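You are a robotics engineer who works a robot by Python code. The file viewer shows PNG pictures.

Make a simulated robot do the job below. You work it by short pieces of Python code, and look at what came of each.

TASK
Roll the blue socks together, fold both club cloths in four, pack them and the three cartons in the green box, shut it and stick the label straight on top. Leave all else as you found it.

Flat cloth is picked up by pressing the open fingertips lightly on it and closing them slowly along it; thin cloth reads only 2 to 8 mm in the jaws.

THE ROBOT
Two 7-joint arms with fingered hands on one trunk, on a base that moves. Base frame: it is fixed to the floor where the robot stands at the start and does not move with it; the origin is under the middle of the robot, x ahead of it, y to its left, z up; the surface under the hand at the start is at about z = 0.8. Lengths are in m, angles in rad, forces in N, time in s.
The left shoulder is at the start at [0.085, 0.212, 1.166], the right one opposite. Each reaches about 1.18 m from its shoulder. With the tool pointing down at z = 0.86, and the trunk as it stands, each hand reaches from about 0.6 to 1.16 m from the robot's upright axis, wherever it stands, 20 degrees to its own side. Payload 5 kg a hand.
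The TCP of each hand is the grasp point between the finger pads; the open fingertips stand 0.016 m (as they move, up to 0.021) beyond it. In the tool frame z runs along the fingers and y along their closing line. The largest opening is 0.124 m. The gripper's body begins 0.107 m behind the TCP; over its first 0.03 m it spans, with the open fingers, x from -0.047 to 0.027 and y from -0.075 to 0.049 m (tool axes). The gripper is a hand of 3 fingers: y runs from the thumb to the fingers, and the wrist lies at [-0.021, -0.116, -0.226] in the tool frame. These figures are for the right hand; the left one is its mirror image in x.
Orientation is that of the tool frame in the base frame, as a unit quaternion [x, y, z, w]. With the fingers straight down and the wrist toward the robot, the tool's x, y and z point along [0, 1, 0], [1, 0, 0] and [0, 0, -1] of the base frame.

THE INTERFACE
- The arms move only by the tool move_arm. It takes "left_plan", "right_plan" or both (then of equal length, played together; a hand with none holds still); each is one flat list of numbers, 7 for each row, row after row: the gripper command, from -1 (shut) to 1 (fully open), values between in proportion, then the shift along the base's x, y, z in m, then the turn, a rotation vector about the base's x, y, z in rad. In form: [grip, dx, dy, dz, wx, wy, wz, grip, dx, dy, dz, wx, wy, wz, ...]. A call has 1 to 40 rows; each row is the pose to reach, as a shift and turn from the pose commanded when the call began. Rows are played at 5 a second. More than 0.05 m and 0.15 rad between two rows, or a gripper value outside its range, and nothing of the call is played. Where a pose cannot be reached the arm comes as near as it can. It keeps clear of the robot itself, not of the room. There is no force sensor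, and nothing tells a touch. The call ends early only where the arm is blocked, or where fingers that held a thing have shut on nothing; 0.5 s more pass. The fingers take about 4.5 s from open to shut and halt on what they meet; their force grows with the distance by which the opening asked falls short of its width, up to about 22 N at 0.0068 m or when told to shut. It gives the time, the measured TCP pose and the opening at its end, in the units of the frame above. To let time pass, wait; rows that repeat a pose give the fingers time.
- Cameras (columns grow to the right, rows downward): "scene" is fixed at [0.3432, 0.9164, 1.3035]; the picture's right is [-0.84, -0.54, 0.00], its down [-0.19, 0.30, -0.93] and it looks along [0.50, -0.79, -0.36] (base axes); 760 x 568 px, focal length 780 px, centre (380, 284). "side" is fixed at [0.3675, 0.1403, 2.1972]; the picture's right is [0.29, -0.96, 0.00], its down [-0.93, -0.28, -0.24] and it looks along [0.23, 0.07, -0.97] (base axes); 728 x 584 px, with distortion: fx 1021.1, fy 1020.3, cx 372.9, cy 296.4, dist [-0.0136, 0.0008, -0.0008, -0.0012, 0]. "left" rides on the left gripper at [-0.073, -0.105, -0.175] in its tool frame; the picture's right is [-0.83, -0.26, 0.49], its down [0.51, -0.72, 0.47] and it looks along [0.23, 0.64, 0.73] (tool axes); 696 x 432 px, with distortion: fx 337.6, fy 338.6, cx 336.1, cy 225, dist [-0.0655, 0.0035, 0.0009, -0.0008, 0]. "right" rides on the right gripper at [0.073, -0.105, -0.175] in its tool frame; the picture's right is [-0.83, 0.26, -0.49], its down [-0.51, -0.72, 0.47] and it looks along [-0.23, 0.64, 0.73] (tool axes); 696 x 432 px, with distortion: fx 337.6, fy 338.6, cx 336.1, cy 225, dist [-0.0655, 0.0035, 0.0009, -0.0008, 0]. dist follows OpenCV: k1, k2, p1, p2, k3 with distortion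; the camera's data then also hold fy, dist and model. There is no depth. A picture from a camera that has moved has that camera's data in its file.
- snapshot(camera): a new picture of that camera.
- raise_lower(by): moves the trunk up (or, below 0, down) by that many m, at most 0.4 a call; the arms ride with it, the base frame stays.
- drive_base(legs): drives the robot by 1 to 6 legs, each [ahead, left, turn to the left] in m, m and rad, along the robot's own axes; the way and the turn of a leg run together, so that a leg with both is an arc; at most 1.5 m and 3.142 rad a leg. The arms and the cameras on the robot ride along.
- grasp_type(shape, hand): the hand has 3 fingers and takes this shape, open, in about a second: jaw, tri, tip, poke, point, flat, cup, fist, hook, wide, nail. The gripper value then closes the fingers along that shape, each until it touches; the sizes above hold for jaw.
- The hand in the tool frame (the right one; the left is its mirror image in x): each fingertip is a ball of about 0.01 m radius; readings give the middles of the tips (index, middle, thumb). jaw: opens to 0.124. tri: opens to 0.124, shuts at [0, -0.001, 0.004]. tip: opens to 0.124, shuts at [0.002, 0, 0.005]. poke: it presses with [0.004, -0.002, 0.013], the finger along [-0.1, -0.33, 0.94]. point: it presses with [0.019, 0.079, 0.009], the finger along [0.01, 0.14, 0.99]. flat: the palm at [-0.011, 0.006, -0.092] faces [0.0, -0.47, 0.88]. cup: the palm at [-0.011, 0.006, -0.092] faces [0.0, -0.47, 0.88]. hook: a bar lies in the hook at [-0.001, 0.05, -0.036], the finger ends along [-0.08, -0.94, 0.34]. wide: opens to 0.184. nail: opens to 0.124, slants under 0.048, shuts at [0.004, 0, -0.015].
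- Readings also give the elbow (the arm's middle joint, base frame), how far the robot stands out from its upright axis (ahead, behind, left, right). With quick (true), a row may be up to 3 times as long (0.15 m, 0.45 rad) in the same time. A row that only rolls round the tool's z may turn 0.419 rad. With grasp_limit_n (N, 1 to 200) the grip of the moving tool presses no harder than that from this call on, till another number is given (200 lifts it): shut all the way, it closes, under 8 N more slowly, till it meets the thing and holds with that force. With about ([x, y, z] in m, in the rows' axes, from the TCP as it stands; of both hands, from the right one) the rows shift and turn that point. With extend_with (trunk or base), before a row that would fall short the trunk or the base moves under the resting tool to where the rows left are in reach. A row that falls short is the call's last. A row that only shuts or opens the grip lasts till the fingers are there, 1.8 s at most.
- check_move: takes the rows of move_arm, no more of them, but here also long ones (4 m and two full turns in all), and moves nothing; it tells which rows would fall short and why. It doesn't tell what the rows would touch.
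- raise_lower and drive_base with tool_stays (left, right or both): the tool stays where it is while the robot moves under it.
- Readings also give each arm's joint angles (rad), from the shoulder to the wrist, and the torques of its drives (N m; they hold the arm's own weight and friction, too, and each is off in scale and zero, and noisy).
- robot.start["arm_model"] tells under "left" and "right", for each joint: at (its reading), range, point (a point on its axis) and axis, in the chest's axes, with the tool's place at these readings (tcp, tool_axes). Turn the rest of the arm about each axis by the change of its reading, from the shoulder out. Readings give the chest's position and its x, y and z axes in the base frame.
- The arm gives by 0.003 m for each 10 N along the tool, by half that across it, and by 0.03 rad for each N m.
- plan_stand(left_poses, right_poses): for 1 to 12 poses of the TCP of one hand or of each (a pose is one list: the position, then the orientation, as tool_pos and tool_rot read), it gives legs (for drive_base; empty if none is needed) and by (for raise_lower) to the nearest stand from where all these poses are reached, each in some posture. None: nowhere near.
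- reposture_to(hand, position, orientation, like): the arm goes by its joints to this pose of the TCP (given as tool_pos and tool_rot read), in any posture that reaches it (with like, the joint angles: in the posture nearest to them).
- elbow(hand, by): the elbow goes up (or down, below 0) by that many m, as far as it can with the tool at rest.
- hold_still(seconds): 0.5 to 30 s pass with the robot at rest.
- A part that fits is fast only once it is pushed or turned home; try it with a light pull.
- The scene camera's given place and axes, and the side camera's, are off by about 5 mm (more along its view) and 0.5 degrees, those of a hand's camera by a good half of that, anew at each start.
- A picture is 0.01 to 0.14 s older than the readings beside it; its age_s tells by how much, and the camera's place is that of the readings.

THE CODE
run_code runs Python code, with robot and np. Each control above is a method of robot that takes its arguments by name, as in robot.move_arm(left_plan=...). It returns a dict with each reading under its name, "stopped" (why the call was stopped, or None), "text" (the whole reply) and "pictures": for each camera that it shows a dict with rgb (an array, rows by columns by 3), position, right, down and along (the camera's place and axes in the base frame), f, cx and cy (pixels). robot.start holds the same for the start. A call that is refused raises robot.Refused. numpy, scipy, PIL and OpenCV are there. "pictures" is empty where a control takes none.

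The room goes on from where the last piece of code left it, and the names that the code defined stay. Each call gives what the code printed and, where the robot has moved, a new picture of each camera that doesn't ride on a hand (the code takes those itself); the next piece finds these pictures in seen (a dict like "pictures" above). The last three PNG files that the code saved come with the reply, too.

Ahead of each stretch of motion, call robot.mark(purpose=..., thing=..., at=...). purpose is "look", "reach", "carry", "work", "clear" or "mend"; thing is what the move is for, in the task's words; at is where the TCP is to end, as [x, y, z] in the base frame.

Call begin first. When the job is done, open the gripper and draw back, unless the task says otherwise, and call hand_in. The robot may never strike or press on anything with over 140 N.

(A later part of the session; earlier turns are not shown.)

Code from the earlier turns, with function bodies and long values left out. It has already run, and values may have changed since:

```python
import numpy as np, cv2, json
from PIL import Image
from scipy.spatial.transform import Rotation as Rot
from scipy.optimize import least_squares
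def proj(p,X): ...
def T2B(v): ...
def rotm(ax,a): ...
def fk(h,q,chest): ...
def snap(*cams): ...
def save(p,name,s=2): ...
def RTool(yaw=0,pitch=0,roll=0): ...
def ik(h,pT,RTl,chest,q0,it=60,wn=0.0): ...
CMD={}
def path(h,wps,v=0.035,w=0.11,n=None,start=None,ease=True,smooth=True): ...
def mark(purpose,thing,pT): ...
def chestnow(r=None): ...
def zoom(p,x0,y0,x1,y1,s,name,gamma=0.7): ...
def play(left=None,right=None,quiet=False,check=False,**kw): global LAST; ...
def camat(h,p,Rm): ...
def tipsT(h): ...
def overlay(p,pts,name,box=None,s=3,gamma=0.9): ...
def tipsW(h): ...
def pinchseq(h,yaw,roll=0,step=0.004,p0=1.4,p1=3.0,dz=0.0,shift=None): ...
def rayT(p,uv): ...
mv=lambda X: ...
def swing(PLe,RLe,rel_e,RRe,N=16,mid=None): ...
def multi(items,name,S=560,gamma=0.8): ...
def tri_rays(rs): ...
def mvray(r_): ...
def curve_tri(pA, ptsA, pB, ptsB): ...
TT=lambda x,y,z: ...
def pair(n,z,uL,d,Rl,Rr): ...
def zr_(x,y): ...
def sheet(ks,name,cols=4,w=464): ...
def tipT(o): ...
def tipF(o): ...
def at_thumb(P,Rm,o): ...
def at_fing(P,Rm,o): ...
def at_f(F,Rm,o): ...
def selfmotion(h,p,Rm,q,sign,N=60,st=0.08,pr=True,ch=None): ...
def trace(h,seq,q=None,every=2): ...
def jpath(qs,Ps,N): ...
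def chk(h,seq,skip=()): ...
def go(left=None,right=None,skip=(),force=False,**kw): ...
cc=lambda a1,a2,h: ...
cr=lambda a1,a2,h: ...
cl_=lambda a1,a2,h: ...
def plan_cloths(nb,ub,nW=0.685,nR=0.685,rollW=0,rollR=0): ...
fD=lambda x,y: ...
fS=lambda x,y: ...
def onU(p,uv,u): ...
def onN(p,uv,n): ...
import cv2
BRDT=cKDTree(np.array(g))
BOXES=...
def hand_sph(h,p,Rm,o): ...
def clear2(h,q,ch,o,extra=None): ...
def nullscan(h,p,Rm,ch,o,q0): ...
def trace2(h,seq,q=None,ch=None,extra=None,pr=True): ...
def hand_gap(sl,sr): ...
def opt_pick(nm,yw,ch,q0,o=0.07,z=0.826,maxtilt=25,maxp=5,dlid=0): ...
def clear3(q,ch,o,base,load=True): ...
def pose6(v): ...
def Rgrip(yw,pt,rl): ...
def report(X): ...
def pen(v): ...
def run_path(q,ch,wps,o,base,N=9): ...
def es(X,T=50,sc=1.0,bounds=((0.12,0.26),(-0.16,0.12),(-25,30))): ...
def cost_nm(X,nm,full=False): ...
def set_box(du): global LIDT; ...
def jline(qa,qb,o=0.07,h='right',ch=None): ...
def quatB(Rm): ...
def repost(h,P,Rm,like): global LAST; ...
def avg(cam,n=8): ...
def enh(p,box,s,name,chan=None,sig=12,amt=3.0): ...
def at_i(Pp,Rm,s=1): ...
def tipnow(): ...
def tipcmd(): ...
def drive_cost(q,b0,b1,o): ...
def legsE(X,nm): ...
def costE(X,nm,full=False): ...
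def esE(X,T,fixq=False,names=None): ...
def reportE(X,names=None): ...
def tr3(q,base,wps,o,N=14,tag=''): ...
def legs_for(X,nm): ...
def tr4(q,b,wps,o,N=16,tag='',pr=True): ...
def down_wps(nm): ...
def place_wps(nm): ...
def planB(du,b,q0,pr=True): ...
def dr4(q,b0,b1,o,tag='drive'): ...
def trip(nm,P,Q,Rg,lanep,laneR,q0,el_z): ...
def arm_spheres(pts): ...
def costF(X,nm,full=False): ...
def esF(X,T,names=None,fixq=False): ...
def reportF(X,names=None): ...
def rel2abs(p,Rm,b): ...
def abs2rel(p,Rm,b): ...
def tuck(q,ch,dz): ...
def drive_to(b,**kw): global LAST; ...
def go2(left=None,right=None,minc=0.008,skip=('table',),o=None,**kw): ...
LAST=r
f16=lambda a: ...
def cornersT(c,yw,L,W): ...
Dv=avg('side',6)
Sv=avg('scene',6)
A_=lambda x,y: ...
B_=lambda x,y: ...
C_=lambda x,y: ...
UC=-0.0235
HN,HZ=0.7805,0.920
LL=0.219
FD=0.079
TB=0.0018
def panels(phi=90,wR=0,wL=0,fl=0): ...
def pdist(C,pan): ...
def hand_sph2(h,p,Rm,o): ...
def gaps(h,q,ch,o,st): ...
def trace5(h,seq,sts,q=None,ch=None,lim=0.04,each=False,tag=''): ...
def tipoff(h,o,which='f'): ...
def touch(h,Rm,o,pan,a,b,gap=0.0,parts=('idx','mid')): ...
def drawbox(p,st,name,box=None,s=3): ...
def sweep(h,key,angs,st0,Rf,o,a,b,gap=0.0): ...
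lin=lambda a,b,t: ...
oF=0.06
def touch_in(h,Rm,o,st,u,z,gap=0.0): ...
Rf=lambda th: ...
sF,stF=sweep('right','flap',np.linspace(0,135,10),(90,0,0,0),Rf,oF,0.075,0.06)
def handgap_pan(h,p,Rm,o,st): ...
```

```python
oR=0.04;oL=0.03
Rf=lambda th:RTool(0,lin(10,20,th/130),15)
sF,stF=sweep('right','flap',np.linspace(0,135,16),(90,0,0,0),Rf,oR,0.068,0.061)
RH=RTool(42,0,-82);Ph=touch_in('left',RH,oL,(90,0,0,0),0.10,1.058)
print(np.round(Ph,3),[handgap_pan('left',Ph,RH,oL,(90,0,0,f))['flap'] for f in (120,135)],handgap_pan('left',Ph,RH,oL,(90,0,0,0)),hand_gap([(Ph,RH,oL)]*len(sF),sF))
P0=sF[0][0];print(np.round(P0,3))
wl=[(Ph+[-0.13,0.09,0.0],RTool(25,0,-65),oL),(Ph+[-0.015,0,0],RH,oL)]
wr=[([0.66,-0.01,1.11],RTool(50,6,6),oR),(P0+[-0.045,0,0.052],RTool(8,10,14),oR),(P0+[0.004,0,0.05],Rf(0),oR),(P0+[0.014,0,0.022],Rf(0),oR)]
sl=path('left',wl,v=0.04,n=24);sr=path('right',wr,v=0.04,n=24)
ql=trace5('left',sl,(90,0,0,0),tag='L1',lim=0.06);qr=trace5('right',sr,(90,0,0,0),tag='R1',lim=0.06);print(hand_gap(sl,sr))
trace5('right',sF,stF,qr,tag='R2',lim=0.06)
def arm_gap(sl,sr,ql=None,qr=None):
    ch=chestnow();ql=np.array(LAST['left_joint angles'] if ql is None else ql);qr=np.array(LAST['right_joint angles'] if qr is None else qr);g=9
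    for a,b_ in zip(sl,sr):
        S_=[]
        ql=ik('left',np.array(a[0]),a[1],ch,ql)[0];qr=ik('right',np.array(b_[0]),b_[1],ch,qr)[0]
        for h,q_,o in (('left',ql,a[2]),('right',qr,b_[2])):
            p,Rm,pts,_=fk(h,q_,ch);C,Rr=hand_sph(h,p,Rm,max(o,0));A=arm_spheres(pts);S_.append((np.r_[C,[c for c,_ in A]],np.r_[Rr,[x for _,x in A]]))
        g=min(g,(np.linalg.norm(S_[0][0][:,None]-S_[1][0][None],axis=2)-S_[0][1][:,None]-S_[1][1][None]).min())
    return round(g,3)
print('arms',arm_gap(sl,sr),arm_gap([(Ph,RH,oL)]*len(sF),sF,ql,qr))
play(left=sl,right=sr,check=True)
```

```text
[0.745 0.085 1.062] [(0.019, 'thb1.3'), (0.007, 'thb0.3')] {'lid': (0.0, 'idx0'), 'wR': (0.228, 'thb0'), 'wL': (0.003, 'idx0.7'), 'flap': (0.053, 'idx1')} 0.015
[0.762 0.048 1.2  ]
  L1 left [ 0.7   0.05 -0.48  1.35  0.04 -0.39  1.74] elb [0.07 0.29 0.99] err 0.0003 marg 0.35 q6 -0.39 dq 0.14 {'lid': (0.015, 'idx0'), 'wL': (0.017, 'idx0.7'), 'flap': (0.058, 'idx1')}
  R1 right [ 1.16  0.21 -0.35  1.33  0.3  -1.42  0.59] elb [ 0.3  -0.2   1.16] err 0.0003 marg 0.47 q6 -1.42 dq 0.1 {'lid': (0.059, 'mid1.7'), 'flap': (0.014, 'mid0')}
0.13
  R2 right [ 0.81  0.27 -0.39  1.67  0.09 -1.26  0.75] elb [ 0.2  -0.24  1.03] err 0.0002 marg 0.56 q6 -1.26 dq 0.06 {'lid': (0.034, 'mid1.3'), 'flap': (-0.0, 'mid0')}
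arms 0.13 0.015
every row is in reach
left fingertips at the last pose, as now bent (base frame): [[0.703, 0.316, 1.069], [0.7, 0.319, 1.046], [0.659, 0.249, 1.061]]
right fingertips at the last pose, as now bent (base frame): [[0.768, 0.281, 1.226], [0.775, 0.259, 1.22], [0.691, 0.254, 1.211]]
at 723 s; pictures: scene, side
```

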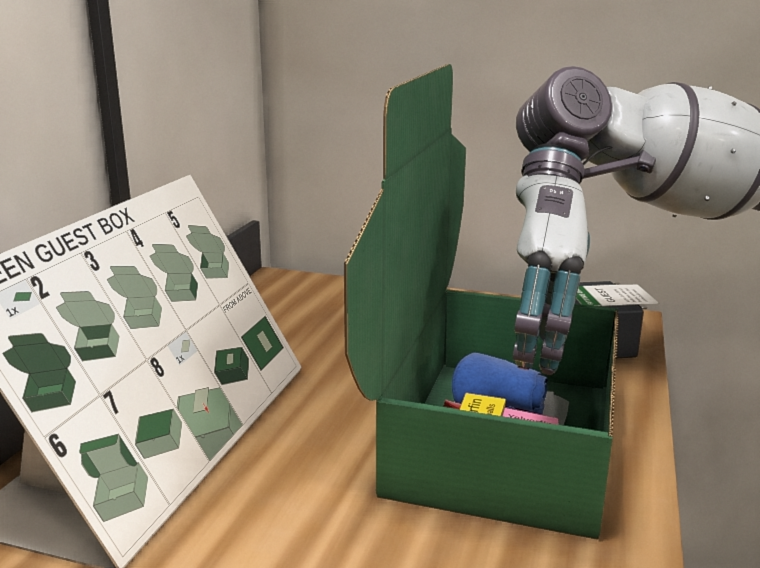

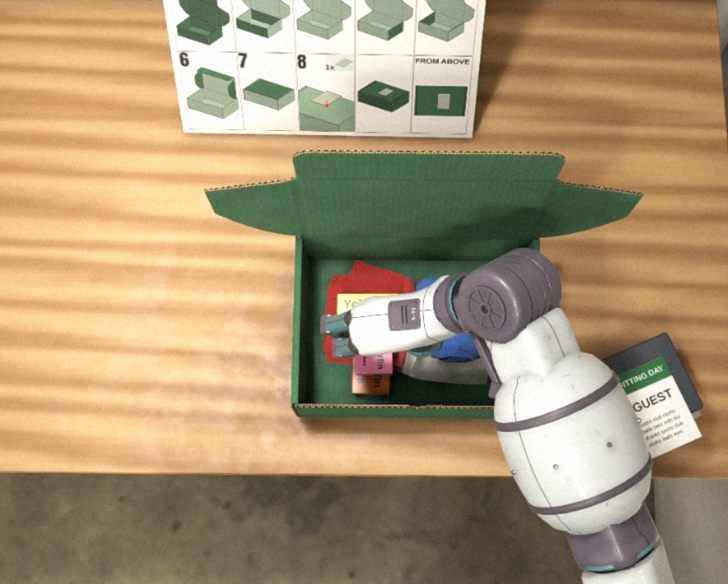

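```python
mark('reach','front flap of the green box',P0+[0.014,0,0.022])
r=play(left=sl,right=sr)
L160=snap('left');R160=snap('right');save(L160,'a.png',1.5);save(R160,'b.png',1.5)
```

```text
stopped: None clock 728.4
left [0.7315 0.0845 1.0614] ypr [ 42.6  -0.6 -82. ] err mm [ 1.2 -0.7 -0.6] open 0.0285 elbow [0.073 0.282 0.988] 
   q [0.7, 0.037, -0.459, 1.346, 0.063, -0.389, 1.696] tq [38.23, -2.46, 1.76, 14.66, -0.31, 2.82, -0.37]
right [0.7761 0.0468 1.2203] ypr [-0.1  9.7 14.9] err mm [ 0.5 -1.4 -1.2] open 0.0399 elbow [ 0.301 -0.197  1.16 ] 
   q [1.161, 0.209, -0.344, 1.326, 0.297, -1.421, 0.588] tq [47.5, 0.34, 4.75, 15.66, -0.38, 1.15, -0.74]
at 728 s; pictures: scene, side, a.png, b.png
```

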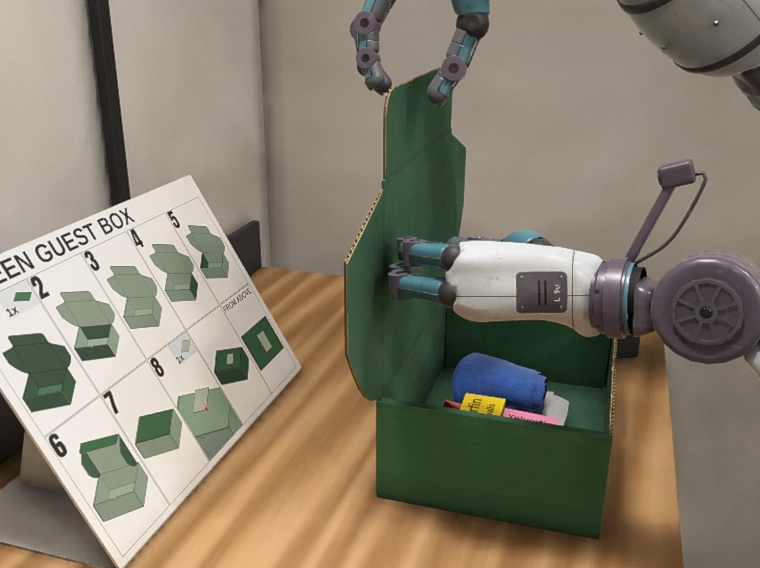

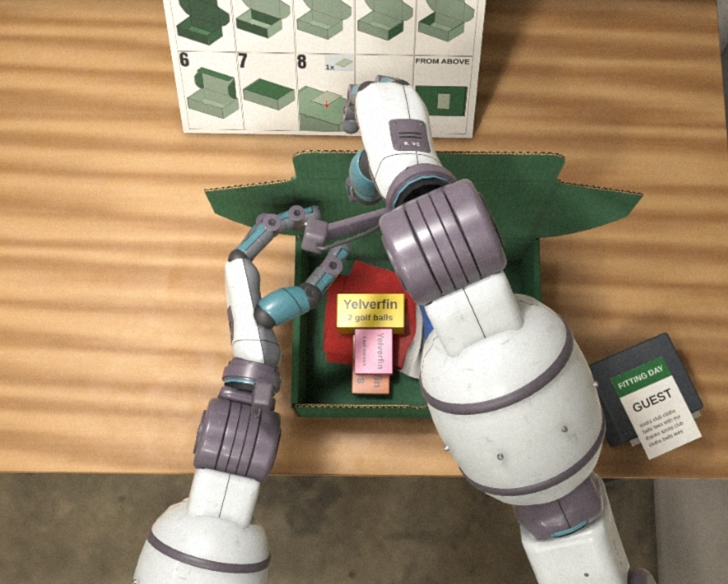

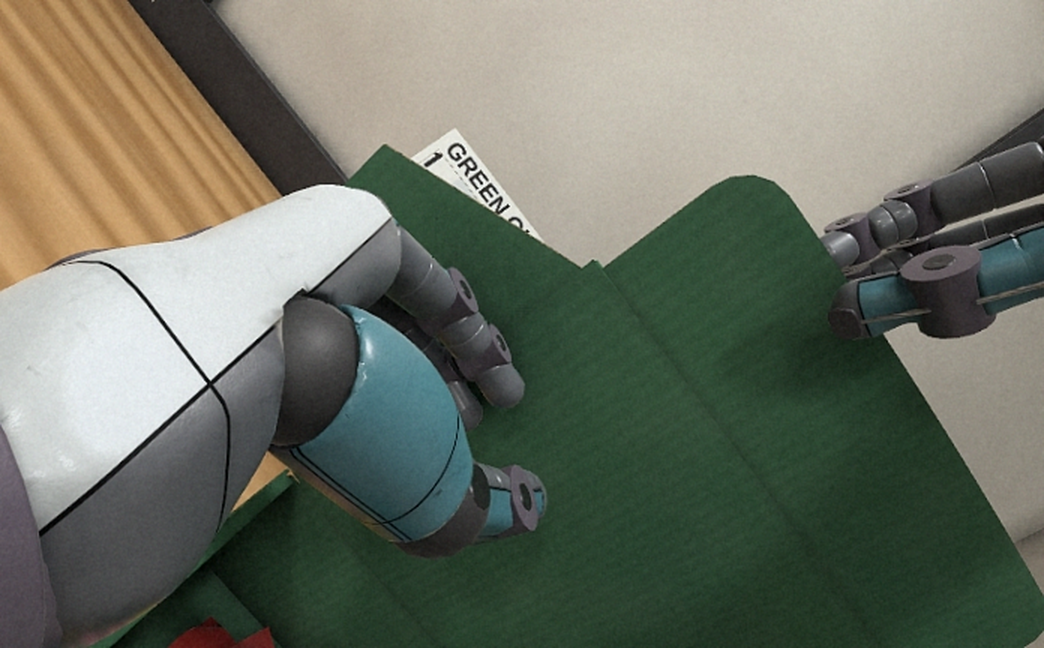

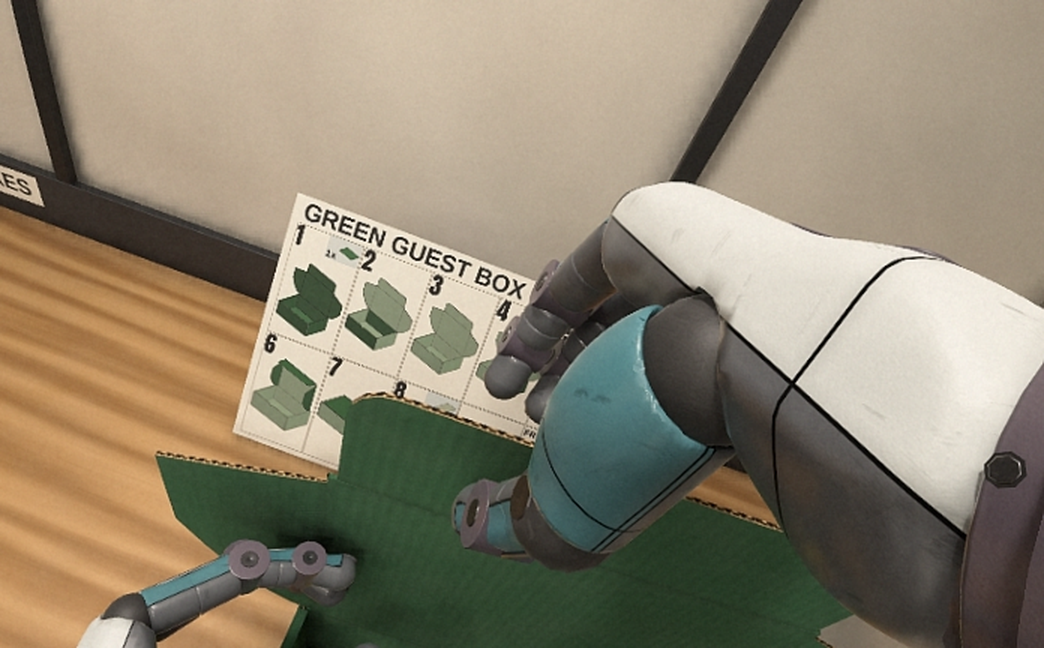

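```python
RH=RTool(46,0,-82);Ph=touch_in('left',RH,oL,(90,0,0,0),0.098,1.058,gap=0.001)
def flappose(th,a=0.061,u=0.068,phi=90,gap=0.0):
    Rm=Rf(th);return (touch('right',Rm,oR,panels(phi,0,0,th)['flap'],u,a,gap),Rm,oR)
print(hand_gap([(Ph,RH,oL)],[flappose(135)]))
mark('work','front flap of the green box',flappose(125)[0])
sl=path('left',[(Ph,RH,oL)],n=3)
sr=path('right',[(P0+[0.008,0,0.004],Rf(0),oR),(P0+[0.003,0,0],Rf(0),oR)],n=3)+[flappose(t) for t in (6,15,26,38,50,60)]
r=play(left=sl,right=sr)
L161=snap('left');R161=snap('right');save(L161,'a.png',1.2);drawbox(seen['scene'],(90,0,0,60),'b.png',(320,0,560,420),2)
```

```text
0.009
stopped: None clock 730.7
left [0.7456 0.0809 1.0602] ypr [ 47.6  -1.8 -82. ] err mm [ 0.3 -0.8 -1.8] open 0.0285 elbow [0.077 0.247 0.989] 
   q [0.696, -0.038, -0.401, 1.306, -0.098, -0.396, 1.763] tq [40.76, -3.29, 1.03, 16.17, -0.48, 3.19, -0.22]
right [0.7046 0.0473 1.181 ] ypr [ 0.1 15.1 15.1] err mm [ 0.3 -1.6  1.3] open 0.0414 elbow [ 0.25  -0.225  1.083] 
   q [0.96, 0.248, -0.354, 1.632, 0.208, -1.436, 0.679] tq [38.45, 1.14, 3.96, 14.34, -0.08, -0.04, -0.83]
at 731 s; pictures: scene, side, a.png, b.png
```

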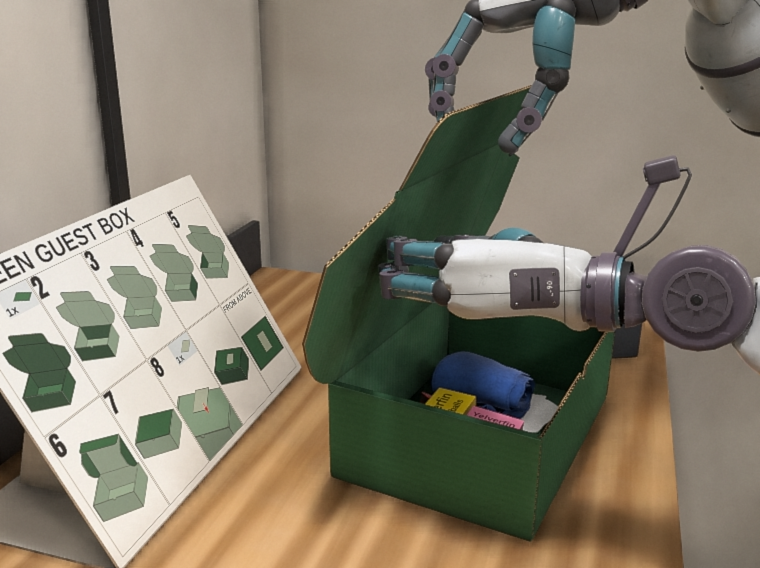

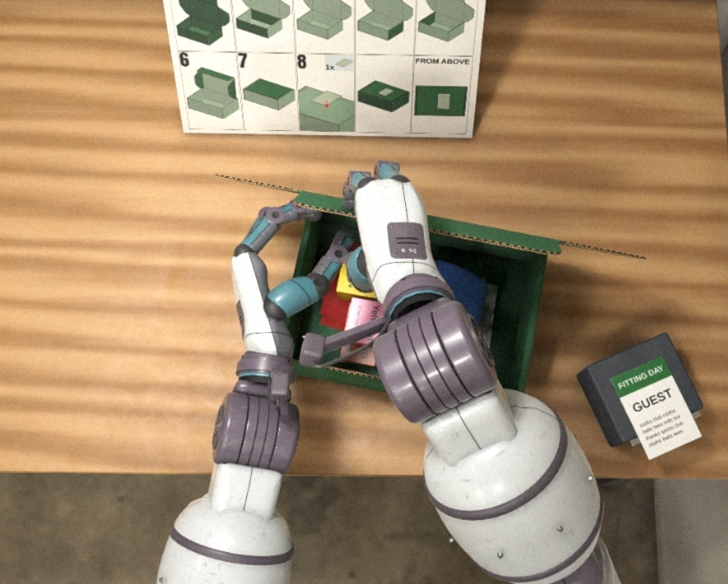

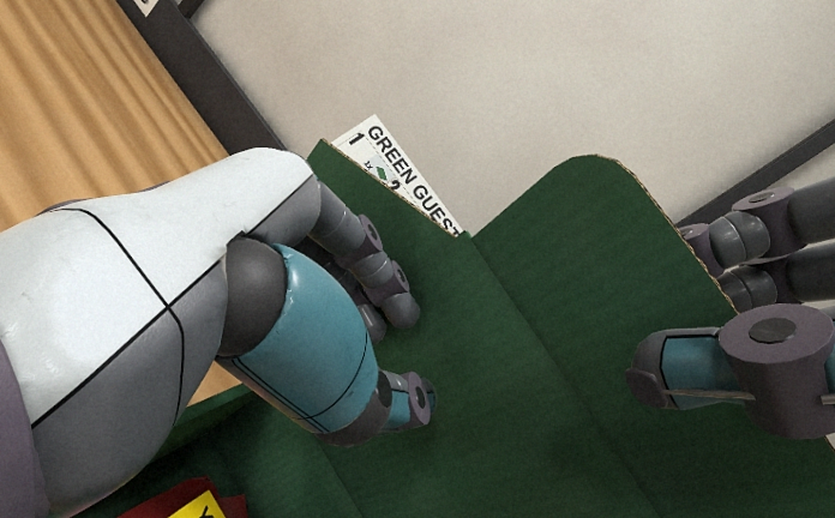

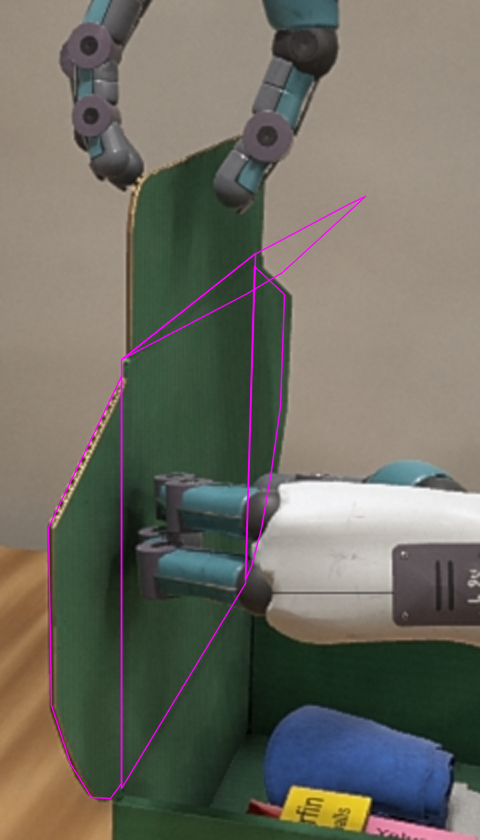

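```python
D161=avg('side',4);S161=avg('scene',4)
zoom(D161,200,150,440,410,4,'a.png',0.7);zoom(D161,420,190,660,410,4.5,'b.png',0.7);zoom(S161,290,70,630,550,2.2,'c.png',0.7)
```

```text
at 731 s; pictures: a.png, b.png, c.png
```

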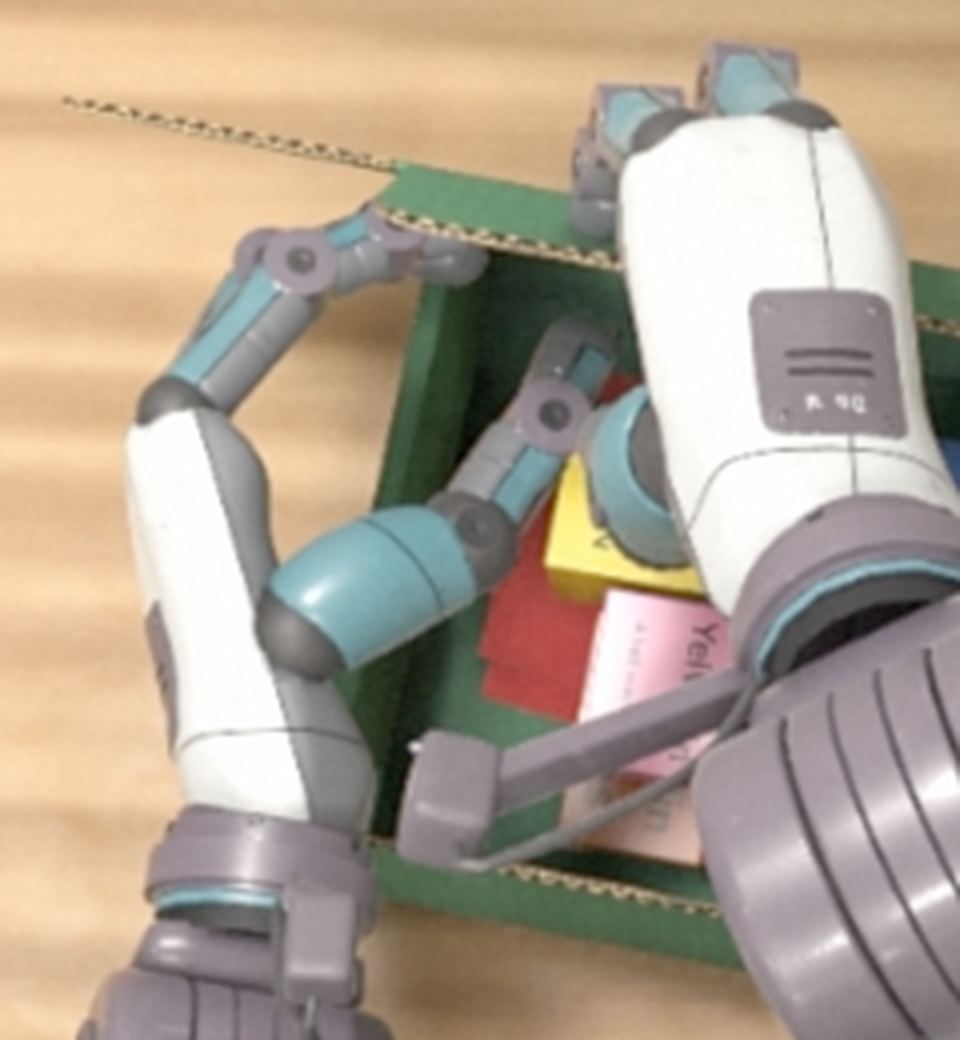

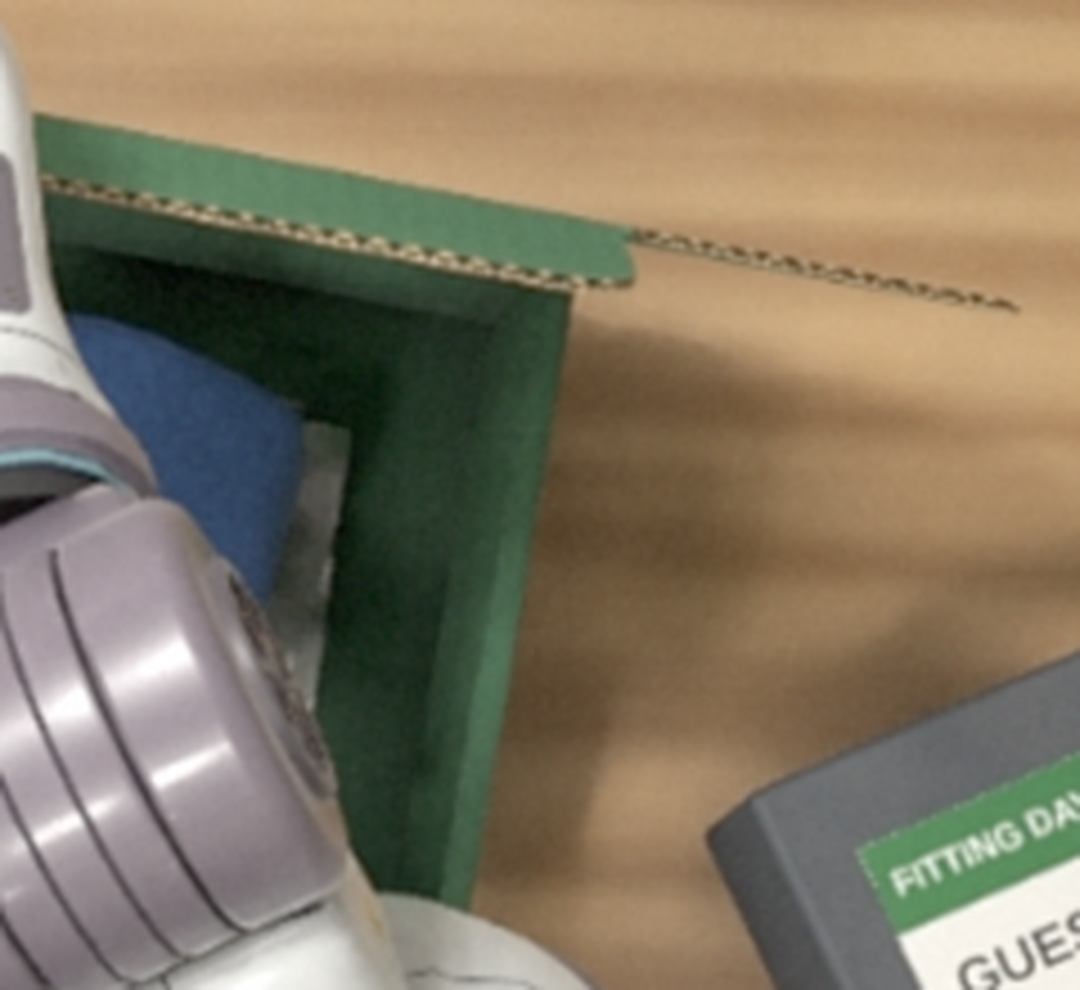

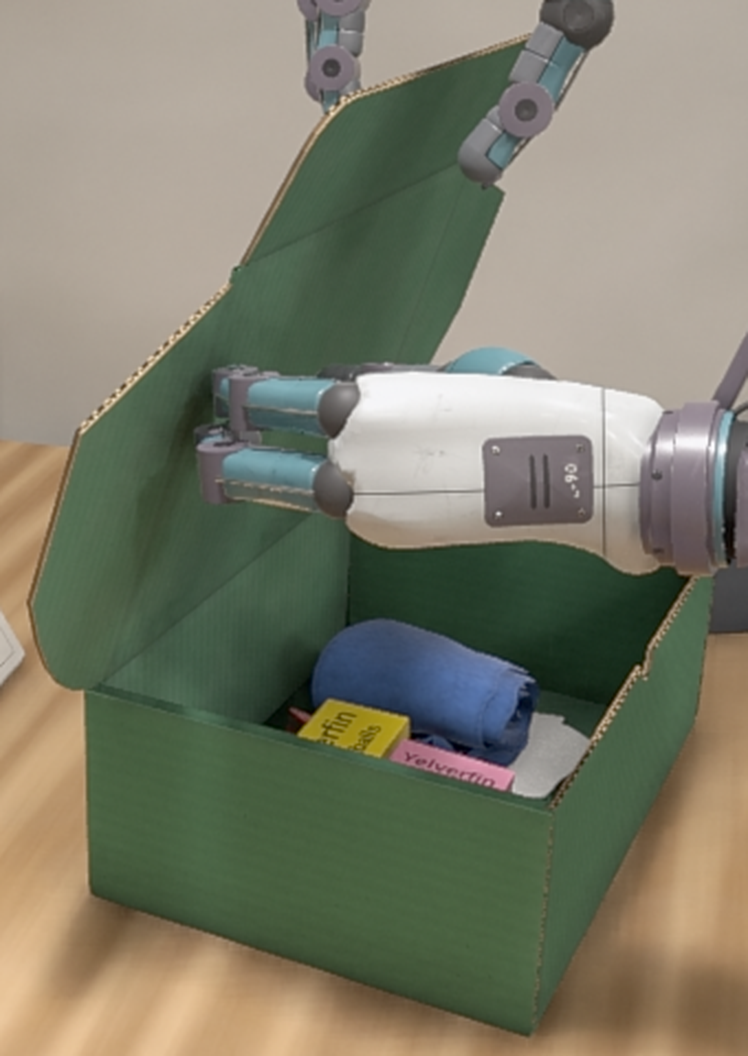

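```python
BC=np.array([0.668,UC,0.808]);BP=[0.,0.,0.,0.,0.]   # dn,du,yaw, tilt about u, dz
panels0=panels
def boxtf(bp=None):
    bp=list(BP if bp is None else bp)+[0,0];Rb=rotm([0,0,1],np.radians(bp[2]))@rotm([0,1,0],np.radians(bp[3]))
    return Rb,BC+np.array([bp[0],bp[1],bp[4]])-Rb@BC
def panels(phi=90,wR=0,wL=0,fl=0,bp=None):
    Rb,t=boxtf(bp);return {k:(Rb@O+t,Rb@e1,Rb@e2,Rb@m,P) for k,(O,e1,e2,m,P) in panels0(phi,wR,wL,fl).items()}
BODY={'FLt':(0.554,UC+0.160,0.920),'FRt':(0.554,UC-0.160,0.920),'BLt':(0.781,UC+0.160,0.920),'BRt':(0.781,UC-0.160,0.920),'FLb':(0.554,UC+0.160,0.808),'FRb':(0.554,UC-0.160,0.808),'BLb':(0.781,UC+0.160,0.808),'BRb':(0.781,UC-0.160,0.808)}
PANP={'wLt':('wL',0.104,0.174),'wLl':('wL',0.104,0.095),'wRt':('wR',0.104,0.174),'wRl':('wR',0.104,0.095),'cL':('lid',0.147,LL),'cR':('lid',-0.147,LL),'fL':('flap',0.128,FD),'fR':('flap',-0.128,FD)}
def mpoint(k,st,bp):
    if k in BODY: Rb,t=boxtf(bp);return Rb@np.array(BODY[k])+t
    nm,a,b=PANP[k];O,e1,e2,m,P=panels(*st,bp=bp)[nm];return O+a*e1+b*e2
def projT(p,X): return np.array(proj(p,T2B(X)))
zoom(Sv,340,280,640,560,3.5,'a.png',0.7);zoom(Dv,280,380,560,430,4,'b.png',0.7)
for k in list(BODY)+list(PANP): print(k,np.round(projT(Dv,mpoint(k,(90,0,0,0),[0,0,0])),1),np.round(projT(Sv,mpoint(k,(90,0,0,0),[0,0,0])),1))
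```

```text
FLt [290.6 410.1] [615.1 435.9]
FRt [545.7 412. ] [618.4 305.8]
BLt [295.2 236.7] [375.8 400.6]
BRt [540.3 238.6] [443.9 287.5]
FLb [297.  420.5] [602.4 536.6]
FRb [532.2 422.3] [609.2 383.7]
BLb [301.1 259.9] [376.  495.6]
BRb [527.6 261.6] [441.6 361.8]
wLt [205.4 191.9] [343.9 263.4]
wLl [215.8 213.6] [345.4 352.2]
wRt [642.9 195.3] [461.6 146.9]
wRl [626.2 216.9] [459.5 202.7]
cL [292.3 178.9] [380.  179.6]
cR [560.2 181. ] [447.3 126.2]
fL [305.  152.2] [386.1  87.2]
fR [555.4 154.1] [446.1  61.4]
at 731 s; pictures: a.png, b.png
```

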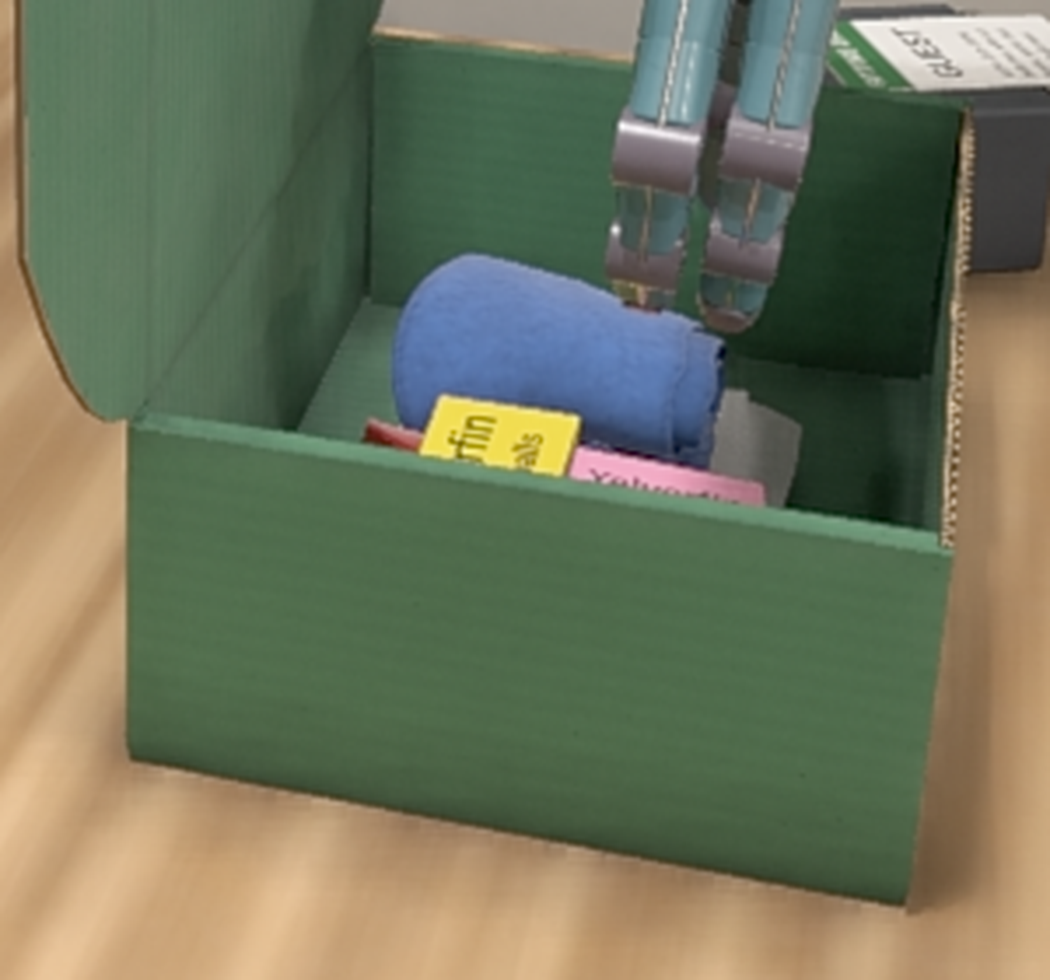

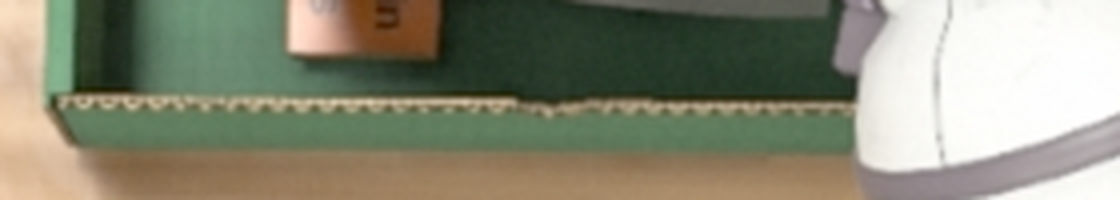

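```python
def Z(x0,y0,s): return lambda x,y:np.array([x0+(x+0.5)/s-0.5,y0+(y+0.5)/s-0.5])
za=Z(340,280,3.5);zb=Z(280,380,4);A_=Z(190,135,5);B_=Z(420,135,5);C_=Z(330,50,3)
OS0={'FLt':za(952,553),'FLb':za(908,906),'BLt':za(129,424),'BLb':za(129,757),'FRt':za(972,110),'BRt':za(374,40),'wLt':C_(48,638),'wLl':C_(49,912),'wRt':C_(406,294),'cL':C_(158,392),'cR':C_(363,234),'fL':C_(184,113),'fR':C_(357,42)}
OD0={'FLt':zb(48,108),'FLb':zb(74,146),'BLt':A_(530,507),'BRt':B_(598,516),'wLt':A_(74,277),'wLl':A_(123,385),'wRt':B_(1114,297),'wRl':B_(1033,404),'cL':A_(510,214),'cR':B_(700,223),'fL':A_(580,84),'fR':B_(650,93)}
def camfix(p,x):
    q=dict(p);Rr=Rot.from_rotvec(x[:3]).as_matrix()
    for k in ('right','down','along'): q[k]=Rr@np.array(p[k])
    q['position']=np.array(p['position'])+x[3:6];return q
def fitcam(p,obs):
    f=lambda x:np.r_[np.concatenate([projT(camfix(p,x),mpoint(k,(90,0,0,0),[0,0,0]))-uv for k,uv in obs.items()]),x[:3]/0.01,x[3:]/0.006]
    s=least_squares(f,np.zeros(6));print(np.round(s.x,4),{k:np.round(s.fun[2*i:2*i+2],1).tolist() for i,k in enumerate(obs)});return s.x
XS=fitcam(Sv,OS0);XD=fitcam(Dv,OD0)
fixS=lambda p:camfix(p,XS);fixD=lambda p:camfix(p,XD)
def fitbox(obs,st0,bp0,free):
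    "obs: list of (cam,key,uv)"
    nm=['phi','wR','wL','fl','dn','du','yaw','tilt','dz'];x0=np.array(list(st0)+(list(bp0)+[0,0])[:5],float);ix=[nm.index(k) for k in free]
    def full(y): x=x0.copy();x[ix]=y;return x
    f=lambda y:np.concatenate([projT(p,mpoint(k,full(y)[:4],full(y)[4:]))-uv for p,k,uv in obs])
    s=least_squares(f,x0[ix],x_scale=[0.005 if nm[i] in('dn','du','dz') else 2 for i in ix]);x=full(s.x)
    print(dict(zip(nm,np.round(x,4).tolist())));print('  res',{k:np.round(s.fun[2*i:2*i+2],1).tolist() for i,(p,k,uv) in enumerate(obs)});return tuple(x[:4]),list(x[4:])
a_=Z(200,150,4);b_=Z(420,190,4.5);c_=Z(290,70,2.2);S_=fixS(S161);D_=fixD(D161)
obs=[(S_,'FLt',c_(552,810)),(S_,'FLb',c_(531,1036)),(S_,'BLt',c_(86,692)),(S_,'BLb',c_(90,891)),(S_,'FRb',c_(696,728)),(S_,'wLt',c_(78,431)),(S_,'wLl',c_(30,603)),(S_,'cL',c_(233,269)),(S_,'fL',c_(345,99)),(S_,'wRt',c_(503,192)),
(D_,'wLt',a_(64,100)),(D_,'cL',a_(398,163)),(D_,'wRt',b_(1018,308)),(D_,'cR',b_(640,232)),(D_,'fR',b_(585,286))]
st,bp=fitbox(obs,(75,0,0,15),[0.02,0,-11],['phi','wR','wL','fl','dn','du','yaw','tilt','dz'])
```

```text
[-0.0078  0.0081  0.0059 -0.0019  0.0033  0.0001] {'FLt': [1.9, 0.9], 'FLb': [0.8, 0.3], 'BLt': [-0.8, -0.3], 'BLb': [-1.7, -0.7], 'FRt': [1.4, -1.7], 'BRt': [-1.5, -2.0], 'wLt': [0.1, 0.9], 'wLl': [0.2, -2.1], 'wRt': [-0.6, 1.6], 'cL': [0.3, 0.2], 'cR': [-0.4, 0.7], 'fL': [-1.1, 1.4], 'fR': [1.2, 0.2]}
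[ 0.0038  0.0048  0.0019  0.0026 -0.0068  0.0057] {'FLt': [-1.0, 0.7], 'FLb': [-0.7, 1.5], 'BLt': [-0.1, -1.3], 'BRt': [0.5, -1.1], 'wLt': [1.0, 0.3], 'wLl': [1.9, 0.3], 'wRt': [-1.1, -0.2], 'wRl': [-1.2, -0.2], 'cL': [0.0, 0.1], 'cR': [-1.1, 0.4], 'fL': [-1.8, -0.3], 'fR': [3.6, -0.2]}
{'phi': 72.0201, 'wR': 0.0248, 'wL': 0.5361, 'fl': 10.7729, 'dn': 0.0294, 'du': 0.0036, 'yaw': -11.1198, 'tilt': 0.0225, 'dz': -0.0004}
  res {'FLt': [1.0, 2.4], 'FLb': [0.7, 0.4], 'BLt': [-0.8, -1.6], 'BLb': [-1.3, -0.4], 'FRb': [1.4, -3.4], 'wLt': [2.6, 0.6], 'wLl': [-0.0, -1.8], 'cL': [0.1, -0.4], 'fL': [-0.9, 0.9], 'wRt': [-0.6, -0.3], 'cR': [-1.0, -0.1], 'fR': [-1.3, -0.0]}
at 731 s; pictures: none, as the robot has not moved
```

```python
BP=[0.0294,0.0036,-11.1,0,0]
BOXB={k:BOXES[k] for k in ('bF','bR','bL')};BOXB['bB']=(np.array([0.778,-0.183,0.8]),np.array([0.783,0.137,0.92]))
def gaps(h,q,ch,o,st):
    p,Rm,pts,_=fk(h,q,ch);C,Rr,lab=hand_sph2(h,p,Rm,o);A=arm_spheres(pts)
    C=np.r_[C,[c for c,_ in A]];Rr=np.r_[Rr,[r_ for _,r_ in A]];lab=lab+['arm']*len(A);out={}
    for k,pan in panels(*st).items():
        d=pdist(C,pan)[0]-Rr-TB;i=d.argmin();out[k]=(d[i],lab[i])
    Rb,t=boxtf();Cb=(C-t)@Rb
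    for k,(lo,hi) in {**BOXES,**BOXB}.items():
        C_=Cb if k in BOXB else C
        d=np.linalg.norm(C_-np.clip(C_,lo,hi),axis=1)-Rr;i=d.argmin();out[k]=(d[i],lab[i])
    d=BRDT.query(C)[0]-Rr-0.003;i=d.argmin();out['board']=(d[i],lab[i])
    d=C[:,2]-Rr-0.808+np.where(C[:,0]<0.48-Rr,1,0);i=d.argmin();out['table']=(d[i],lab[i])
    return out
def drawbox(p,st,name,box=None,s=3,bp=None):
    im=np.clip(p['rgb'],0,255).astype(np.uint8);x0,y0,x1,y1=box or (0,0,im.shape[1],im.shape[0])
    im=cv2.resize(im[y0:y1,x0:x1],None,fx=s,fy=s,interpolation=cv2.INTER_CUBIC)
    polys=[[O+a*e1+b*e2 for a,b in P] for k,(O,e1,e2,m,P) in panels(*st,bp=bp).items()]+[[mpoint(k,st,bp) for k in ks] for ks in (('FLt','FRt','BRt','BLt'),('FLt','FLb','BLb','BLt'))]
    for P in polys:
        uv=np.array([projT(p,X_) for X_ in P]);uv=((uv-[x0,y0]+0.5)*s).astype(np.int32)
        cv2.polylines(im,[uv],True,(255,0,255),1,cv2.LINE_AA)
    Image.fromarray(im).save(name)
st=(72,0,0,10.8)
print(gaps('right',np.array(LAST['right_joint angles']),chestnow(),0.0414,st)['flap'],gaps('left',np.array(LAST['left_joint angles']),chestnow(),0.0285,st)['lid'])
def onpan(st,key,a,b): O,e1,e2,m,P=panels(*st)[key];return O+a*e1+b*e2
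YB=BP[2]
Rq=RTool(YB,12,0);Pq=onpan((85,0,0,0),'flap',0.0,0.066)-Rq@np.array([-0.002,0,0.004])
print(np.round(Pq,3),CMD['right'][0])
Pm=onpan((79,0,0,0),'flap',0.045,0.070)
sr=path('right',[(Pm,RTool(-6,14,8),0.07),(Pq,Rq,0.07)],n=7)
Lw=np.array([0.70,0.24,1.05]);RLw=RTool(32,0,-70)
sl=path('left',[(CMD['left'][0]+[-0.025,0.012,0],RTool(43,0,-80),0.04),(Lw,RLw,0.04)],n=7)
trace5('right',sr,[(f,0,0,0) for f in np.linspace(74,85,7)],lim=0.03,each=True);trace5('left',sl,(75,0,0,0),lim=0.03,each=True);print(arm_gap(sl,sr))
```

```text
(np.float64(-0.002029808866209295), 'idx0') (np.float64(0.0050403730260639625), 'idx0')
[ 0.783 -0.035  1.208] [0.7042 0.0489 1.1797]
      [74.  0.  0.  0.] [0.718 0.045 1.186] {'flap': (0.005, 'idx0')}
      [76.  0.  0.  0.] [0.734 0.037 1.193] {'flap': (0.015, 'idx0')}
      [78.  0.  0.  0.] [0.75  0.026 1.2  ] {'flap': (0.025, 'idx0')}
      [80.  0.  0.  0.] [0.763 0.012 1.204] {}
      [81.  0.  0.  0.] [ 0.773 -0.004  1.206] {}
      [83.  0.  0.  0.] [ 0.779 -0.021  1.207] {}
      [85.  0.  0.  0.] [ 0.783 -0.035  1.208] {}
   right [ 1.17  0.27 -0.44  1.33  0.07 -1.53  0.62] elb [ 0.3  -0.22  1.17] err 0.0 marg 0.47 q6 -1.45 dq 0.05 {'flap': (0.005, 'idx0')}
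      [75  0  0  0] [0.725 0.089 1.062] {'lid': (0.03, 'idx0')}
      [75  0  0  0] [0.716 0.103 1.062] {}
      [75  0  0  0] [0.71  0.124 1.061] {}
      [75  0  0  0] [0.705 0.151 1.059] {}
      [75  0  0  0] [0.702 0.182 1.056] {}
      [75  0  0  0] [0.7   0.214 1.053] {}
      [75  0  0  0] [0.7  0.24 1.05] {}
   left [ 0.93  0.55 -0.87  1.39  0.74 -0.36  1.52] elb [0.07 0.51 1.1 ] err 0.0001 marg 0.44 q6 -0.36 dq 0.15 {'lid': (0.03, 'idx0')}
0.082
at 731 s; pictures: none, as the robot has not moved
```

```python
RLw=RTool(33,0,-58)
sl=path('left',[(CMD['left'][0]+[-0.025,0.012,0],RTool(43,0,-76),0.04),(Lw,RLw,0.04)],n=7)
trace5('left',sl,(75,0,0,0),lim=0.03)
mark('mend','front flap of the green box',Pq)
r=play(left=sl,right=sr,grasp_limit_n=200)
D162=fixD(avg('side',3));S162=fixS(avg('scene',3));R162=snap('right');L162=snap('left')
drawbox(S162,(85,0,0,0),'a.png',(290,0,630,550),1.8);drawbox(D162,(85,0,0,0),'b.png',(190,120,680,430),2.4);save(R162,'c.png',1.3)
```

```text
left [ 0.91  0.48 -0.74  1.43  0.65 -0.65  1.39] elb [0.08 0.48 1.08] err 0.0 marg 0.43 q6 -0.48 dq 0.13 {'lid': (0.026, 'idx0'), 'wL': (0.027, 'idx0')}
stopped: None clock 734.2
left [0.6995 0.2397 1.0484] ypr [ 33.1  -0.2 -58. ] err mm [-0.5 -0.3 -1.6] open 0.039 elbow [0.076 0.484 1.083] 
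   q [0.911, 0.48, -0.733, 1.428, 0.654, -0.654, 1.389] tq [41.23, 6.27, 7.76, 9.56, -0.25, 2.76, -0.38]
right [ 0.7825 -0.0338  1.2067] ypr [-10.9  12.1   0.3] err mm [-0.5  0.9 -1.1] open 0.0702 elbow [ 0.301 -0.22   1.165] 
   q [1.169, 0.265, -0.431, 1.337, 0.068, -1.529, 0.62] tq [46.69, 1.31, 5.28, 15.37, -1.02, 0.83, -0.62]
at 734 s; pictures: scene, side, a.png, b.png, c.png
```

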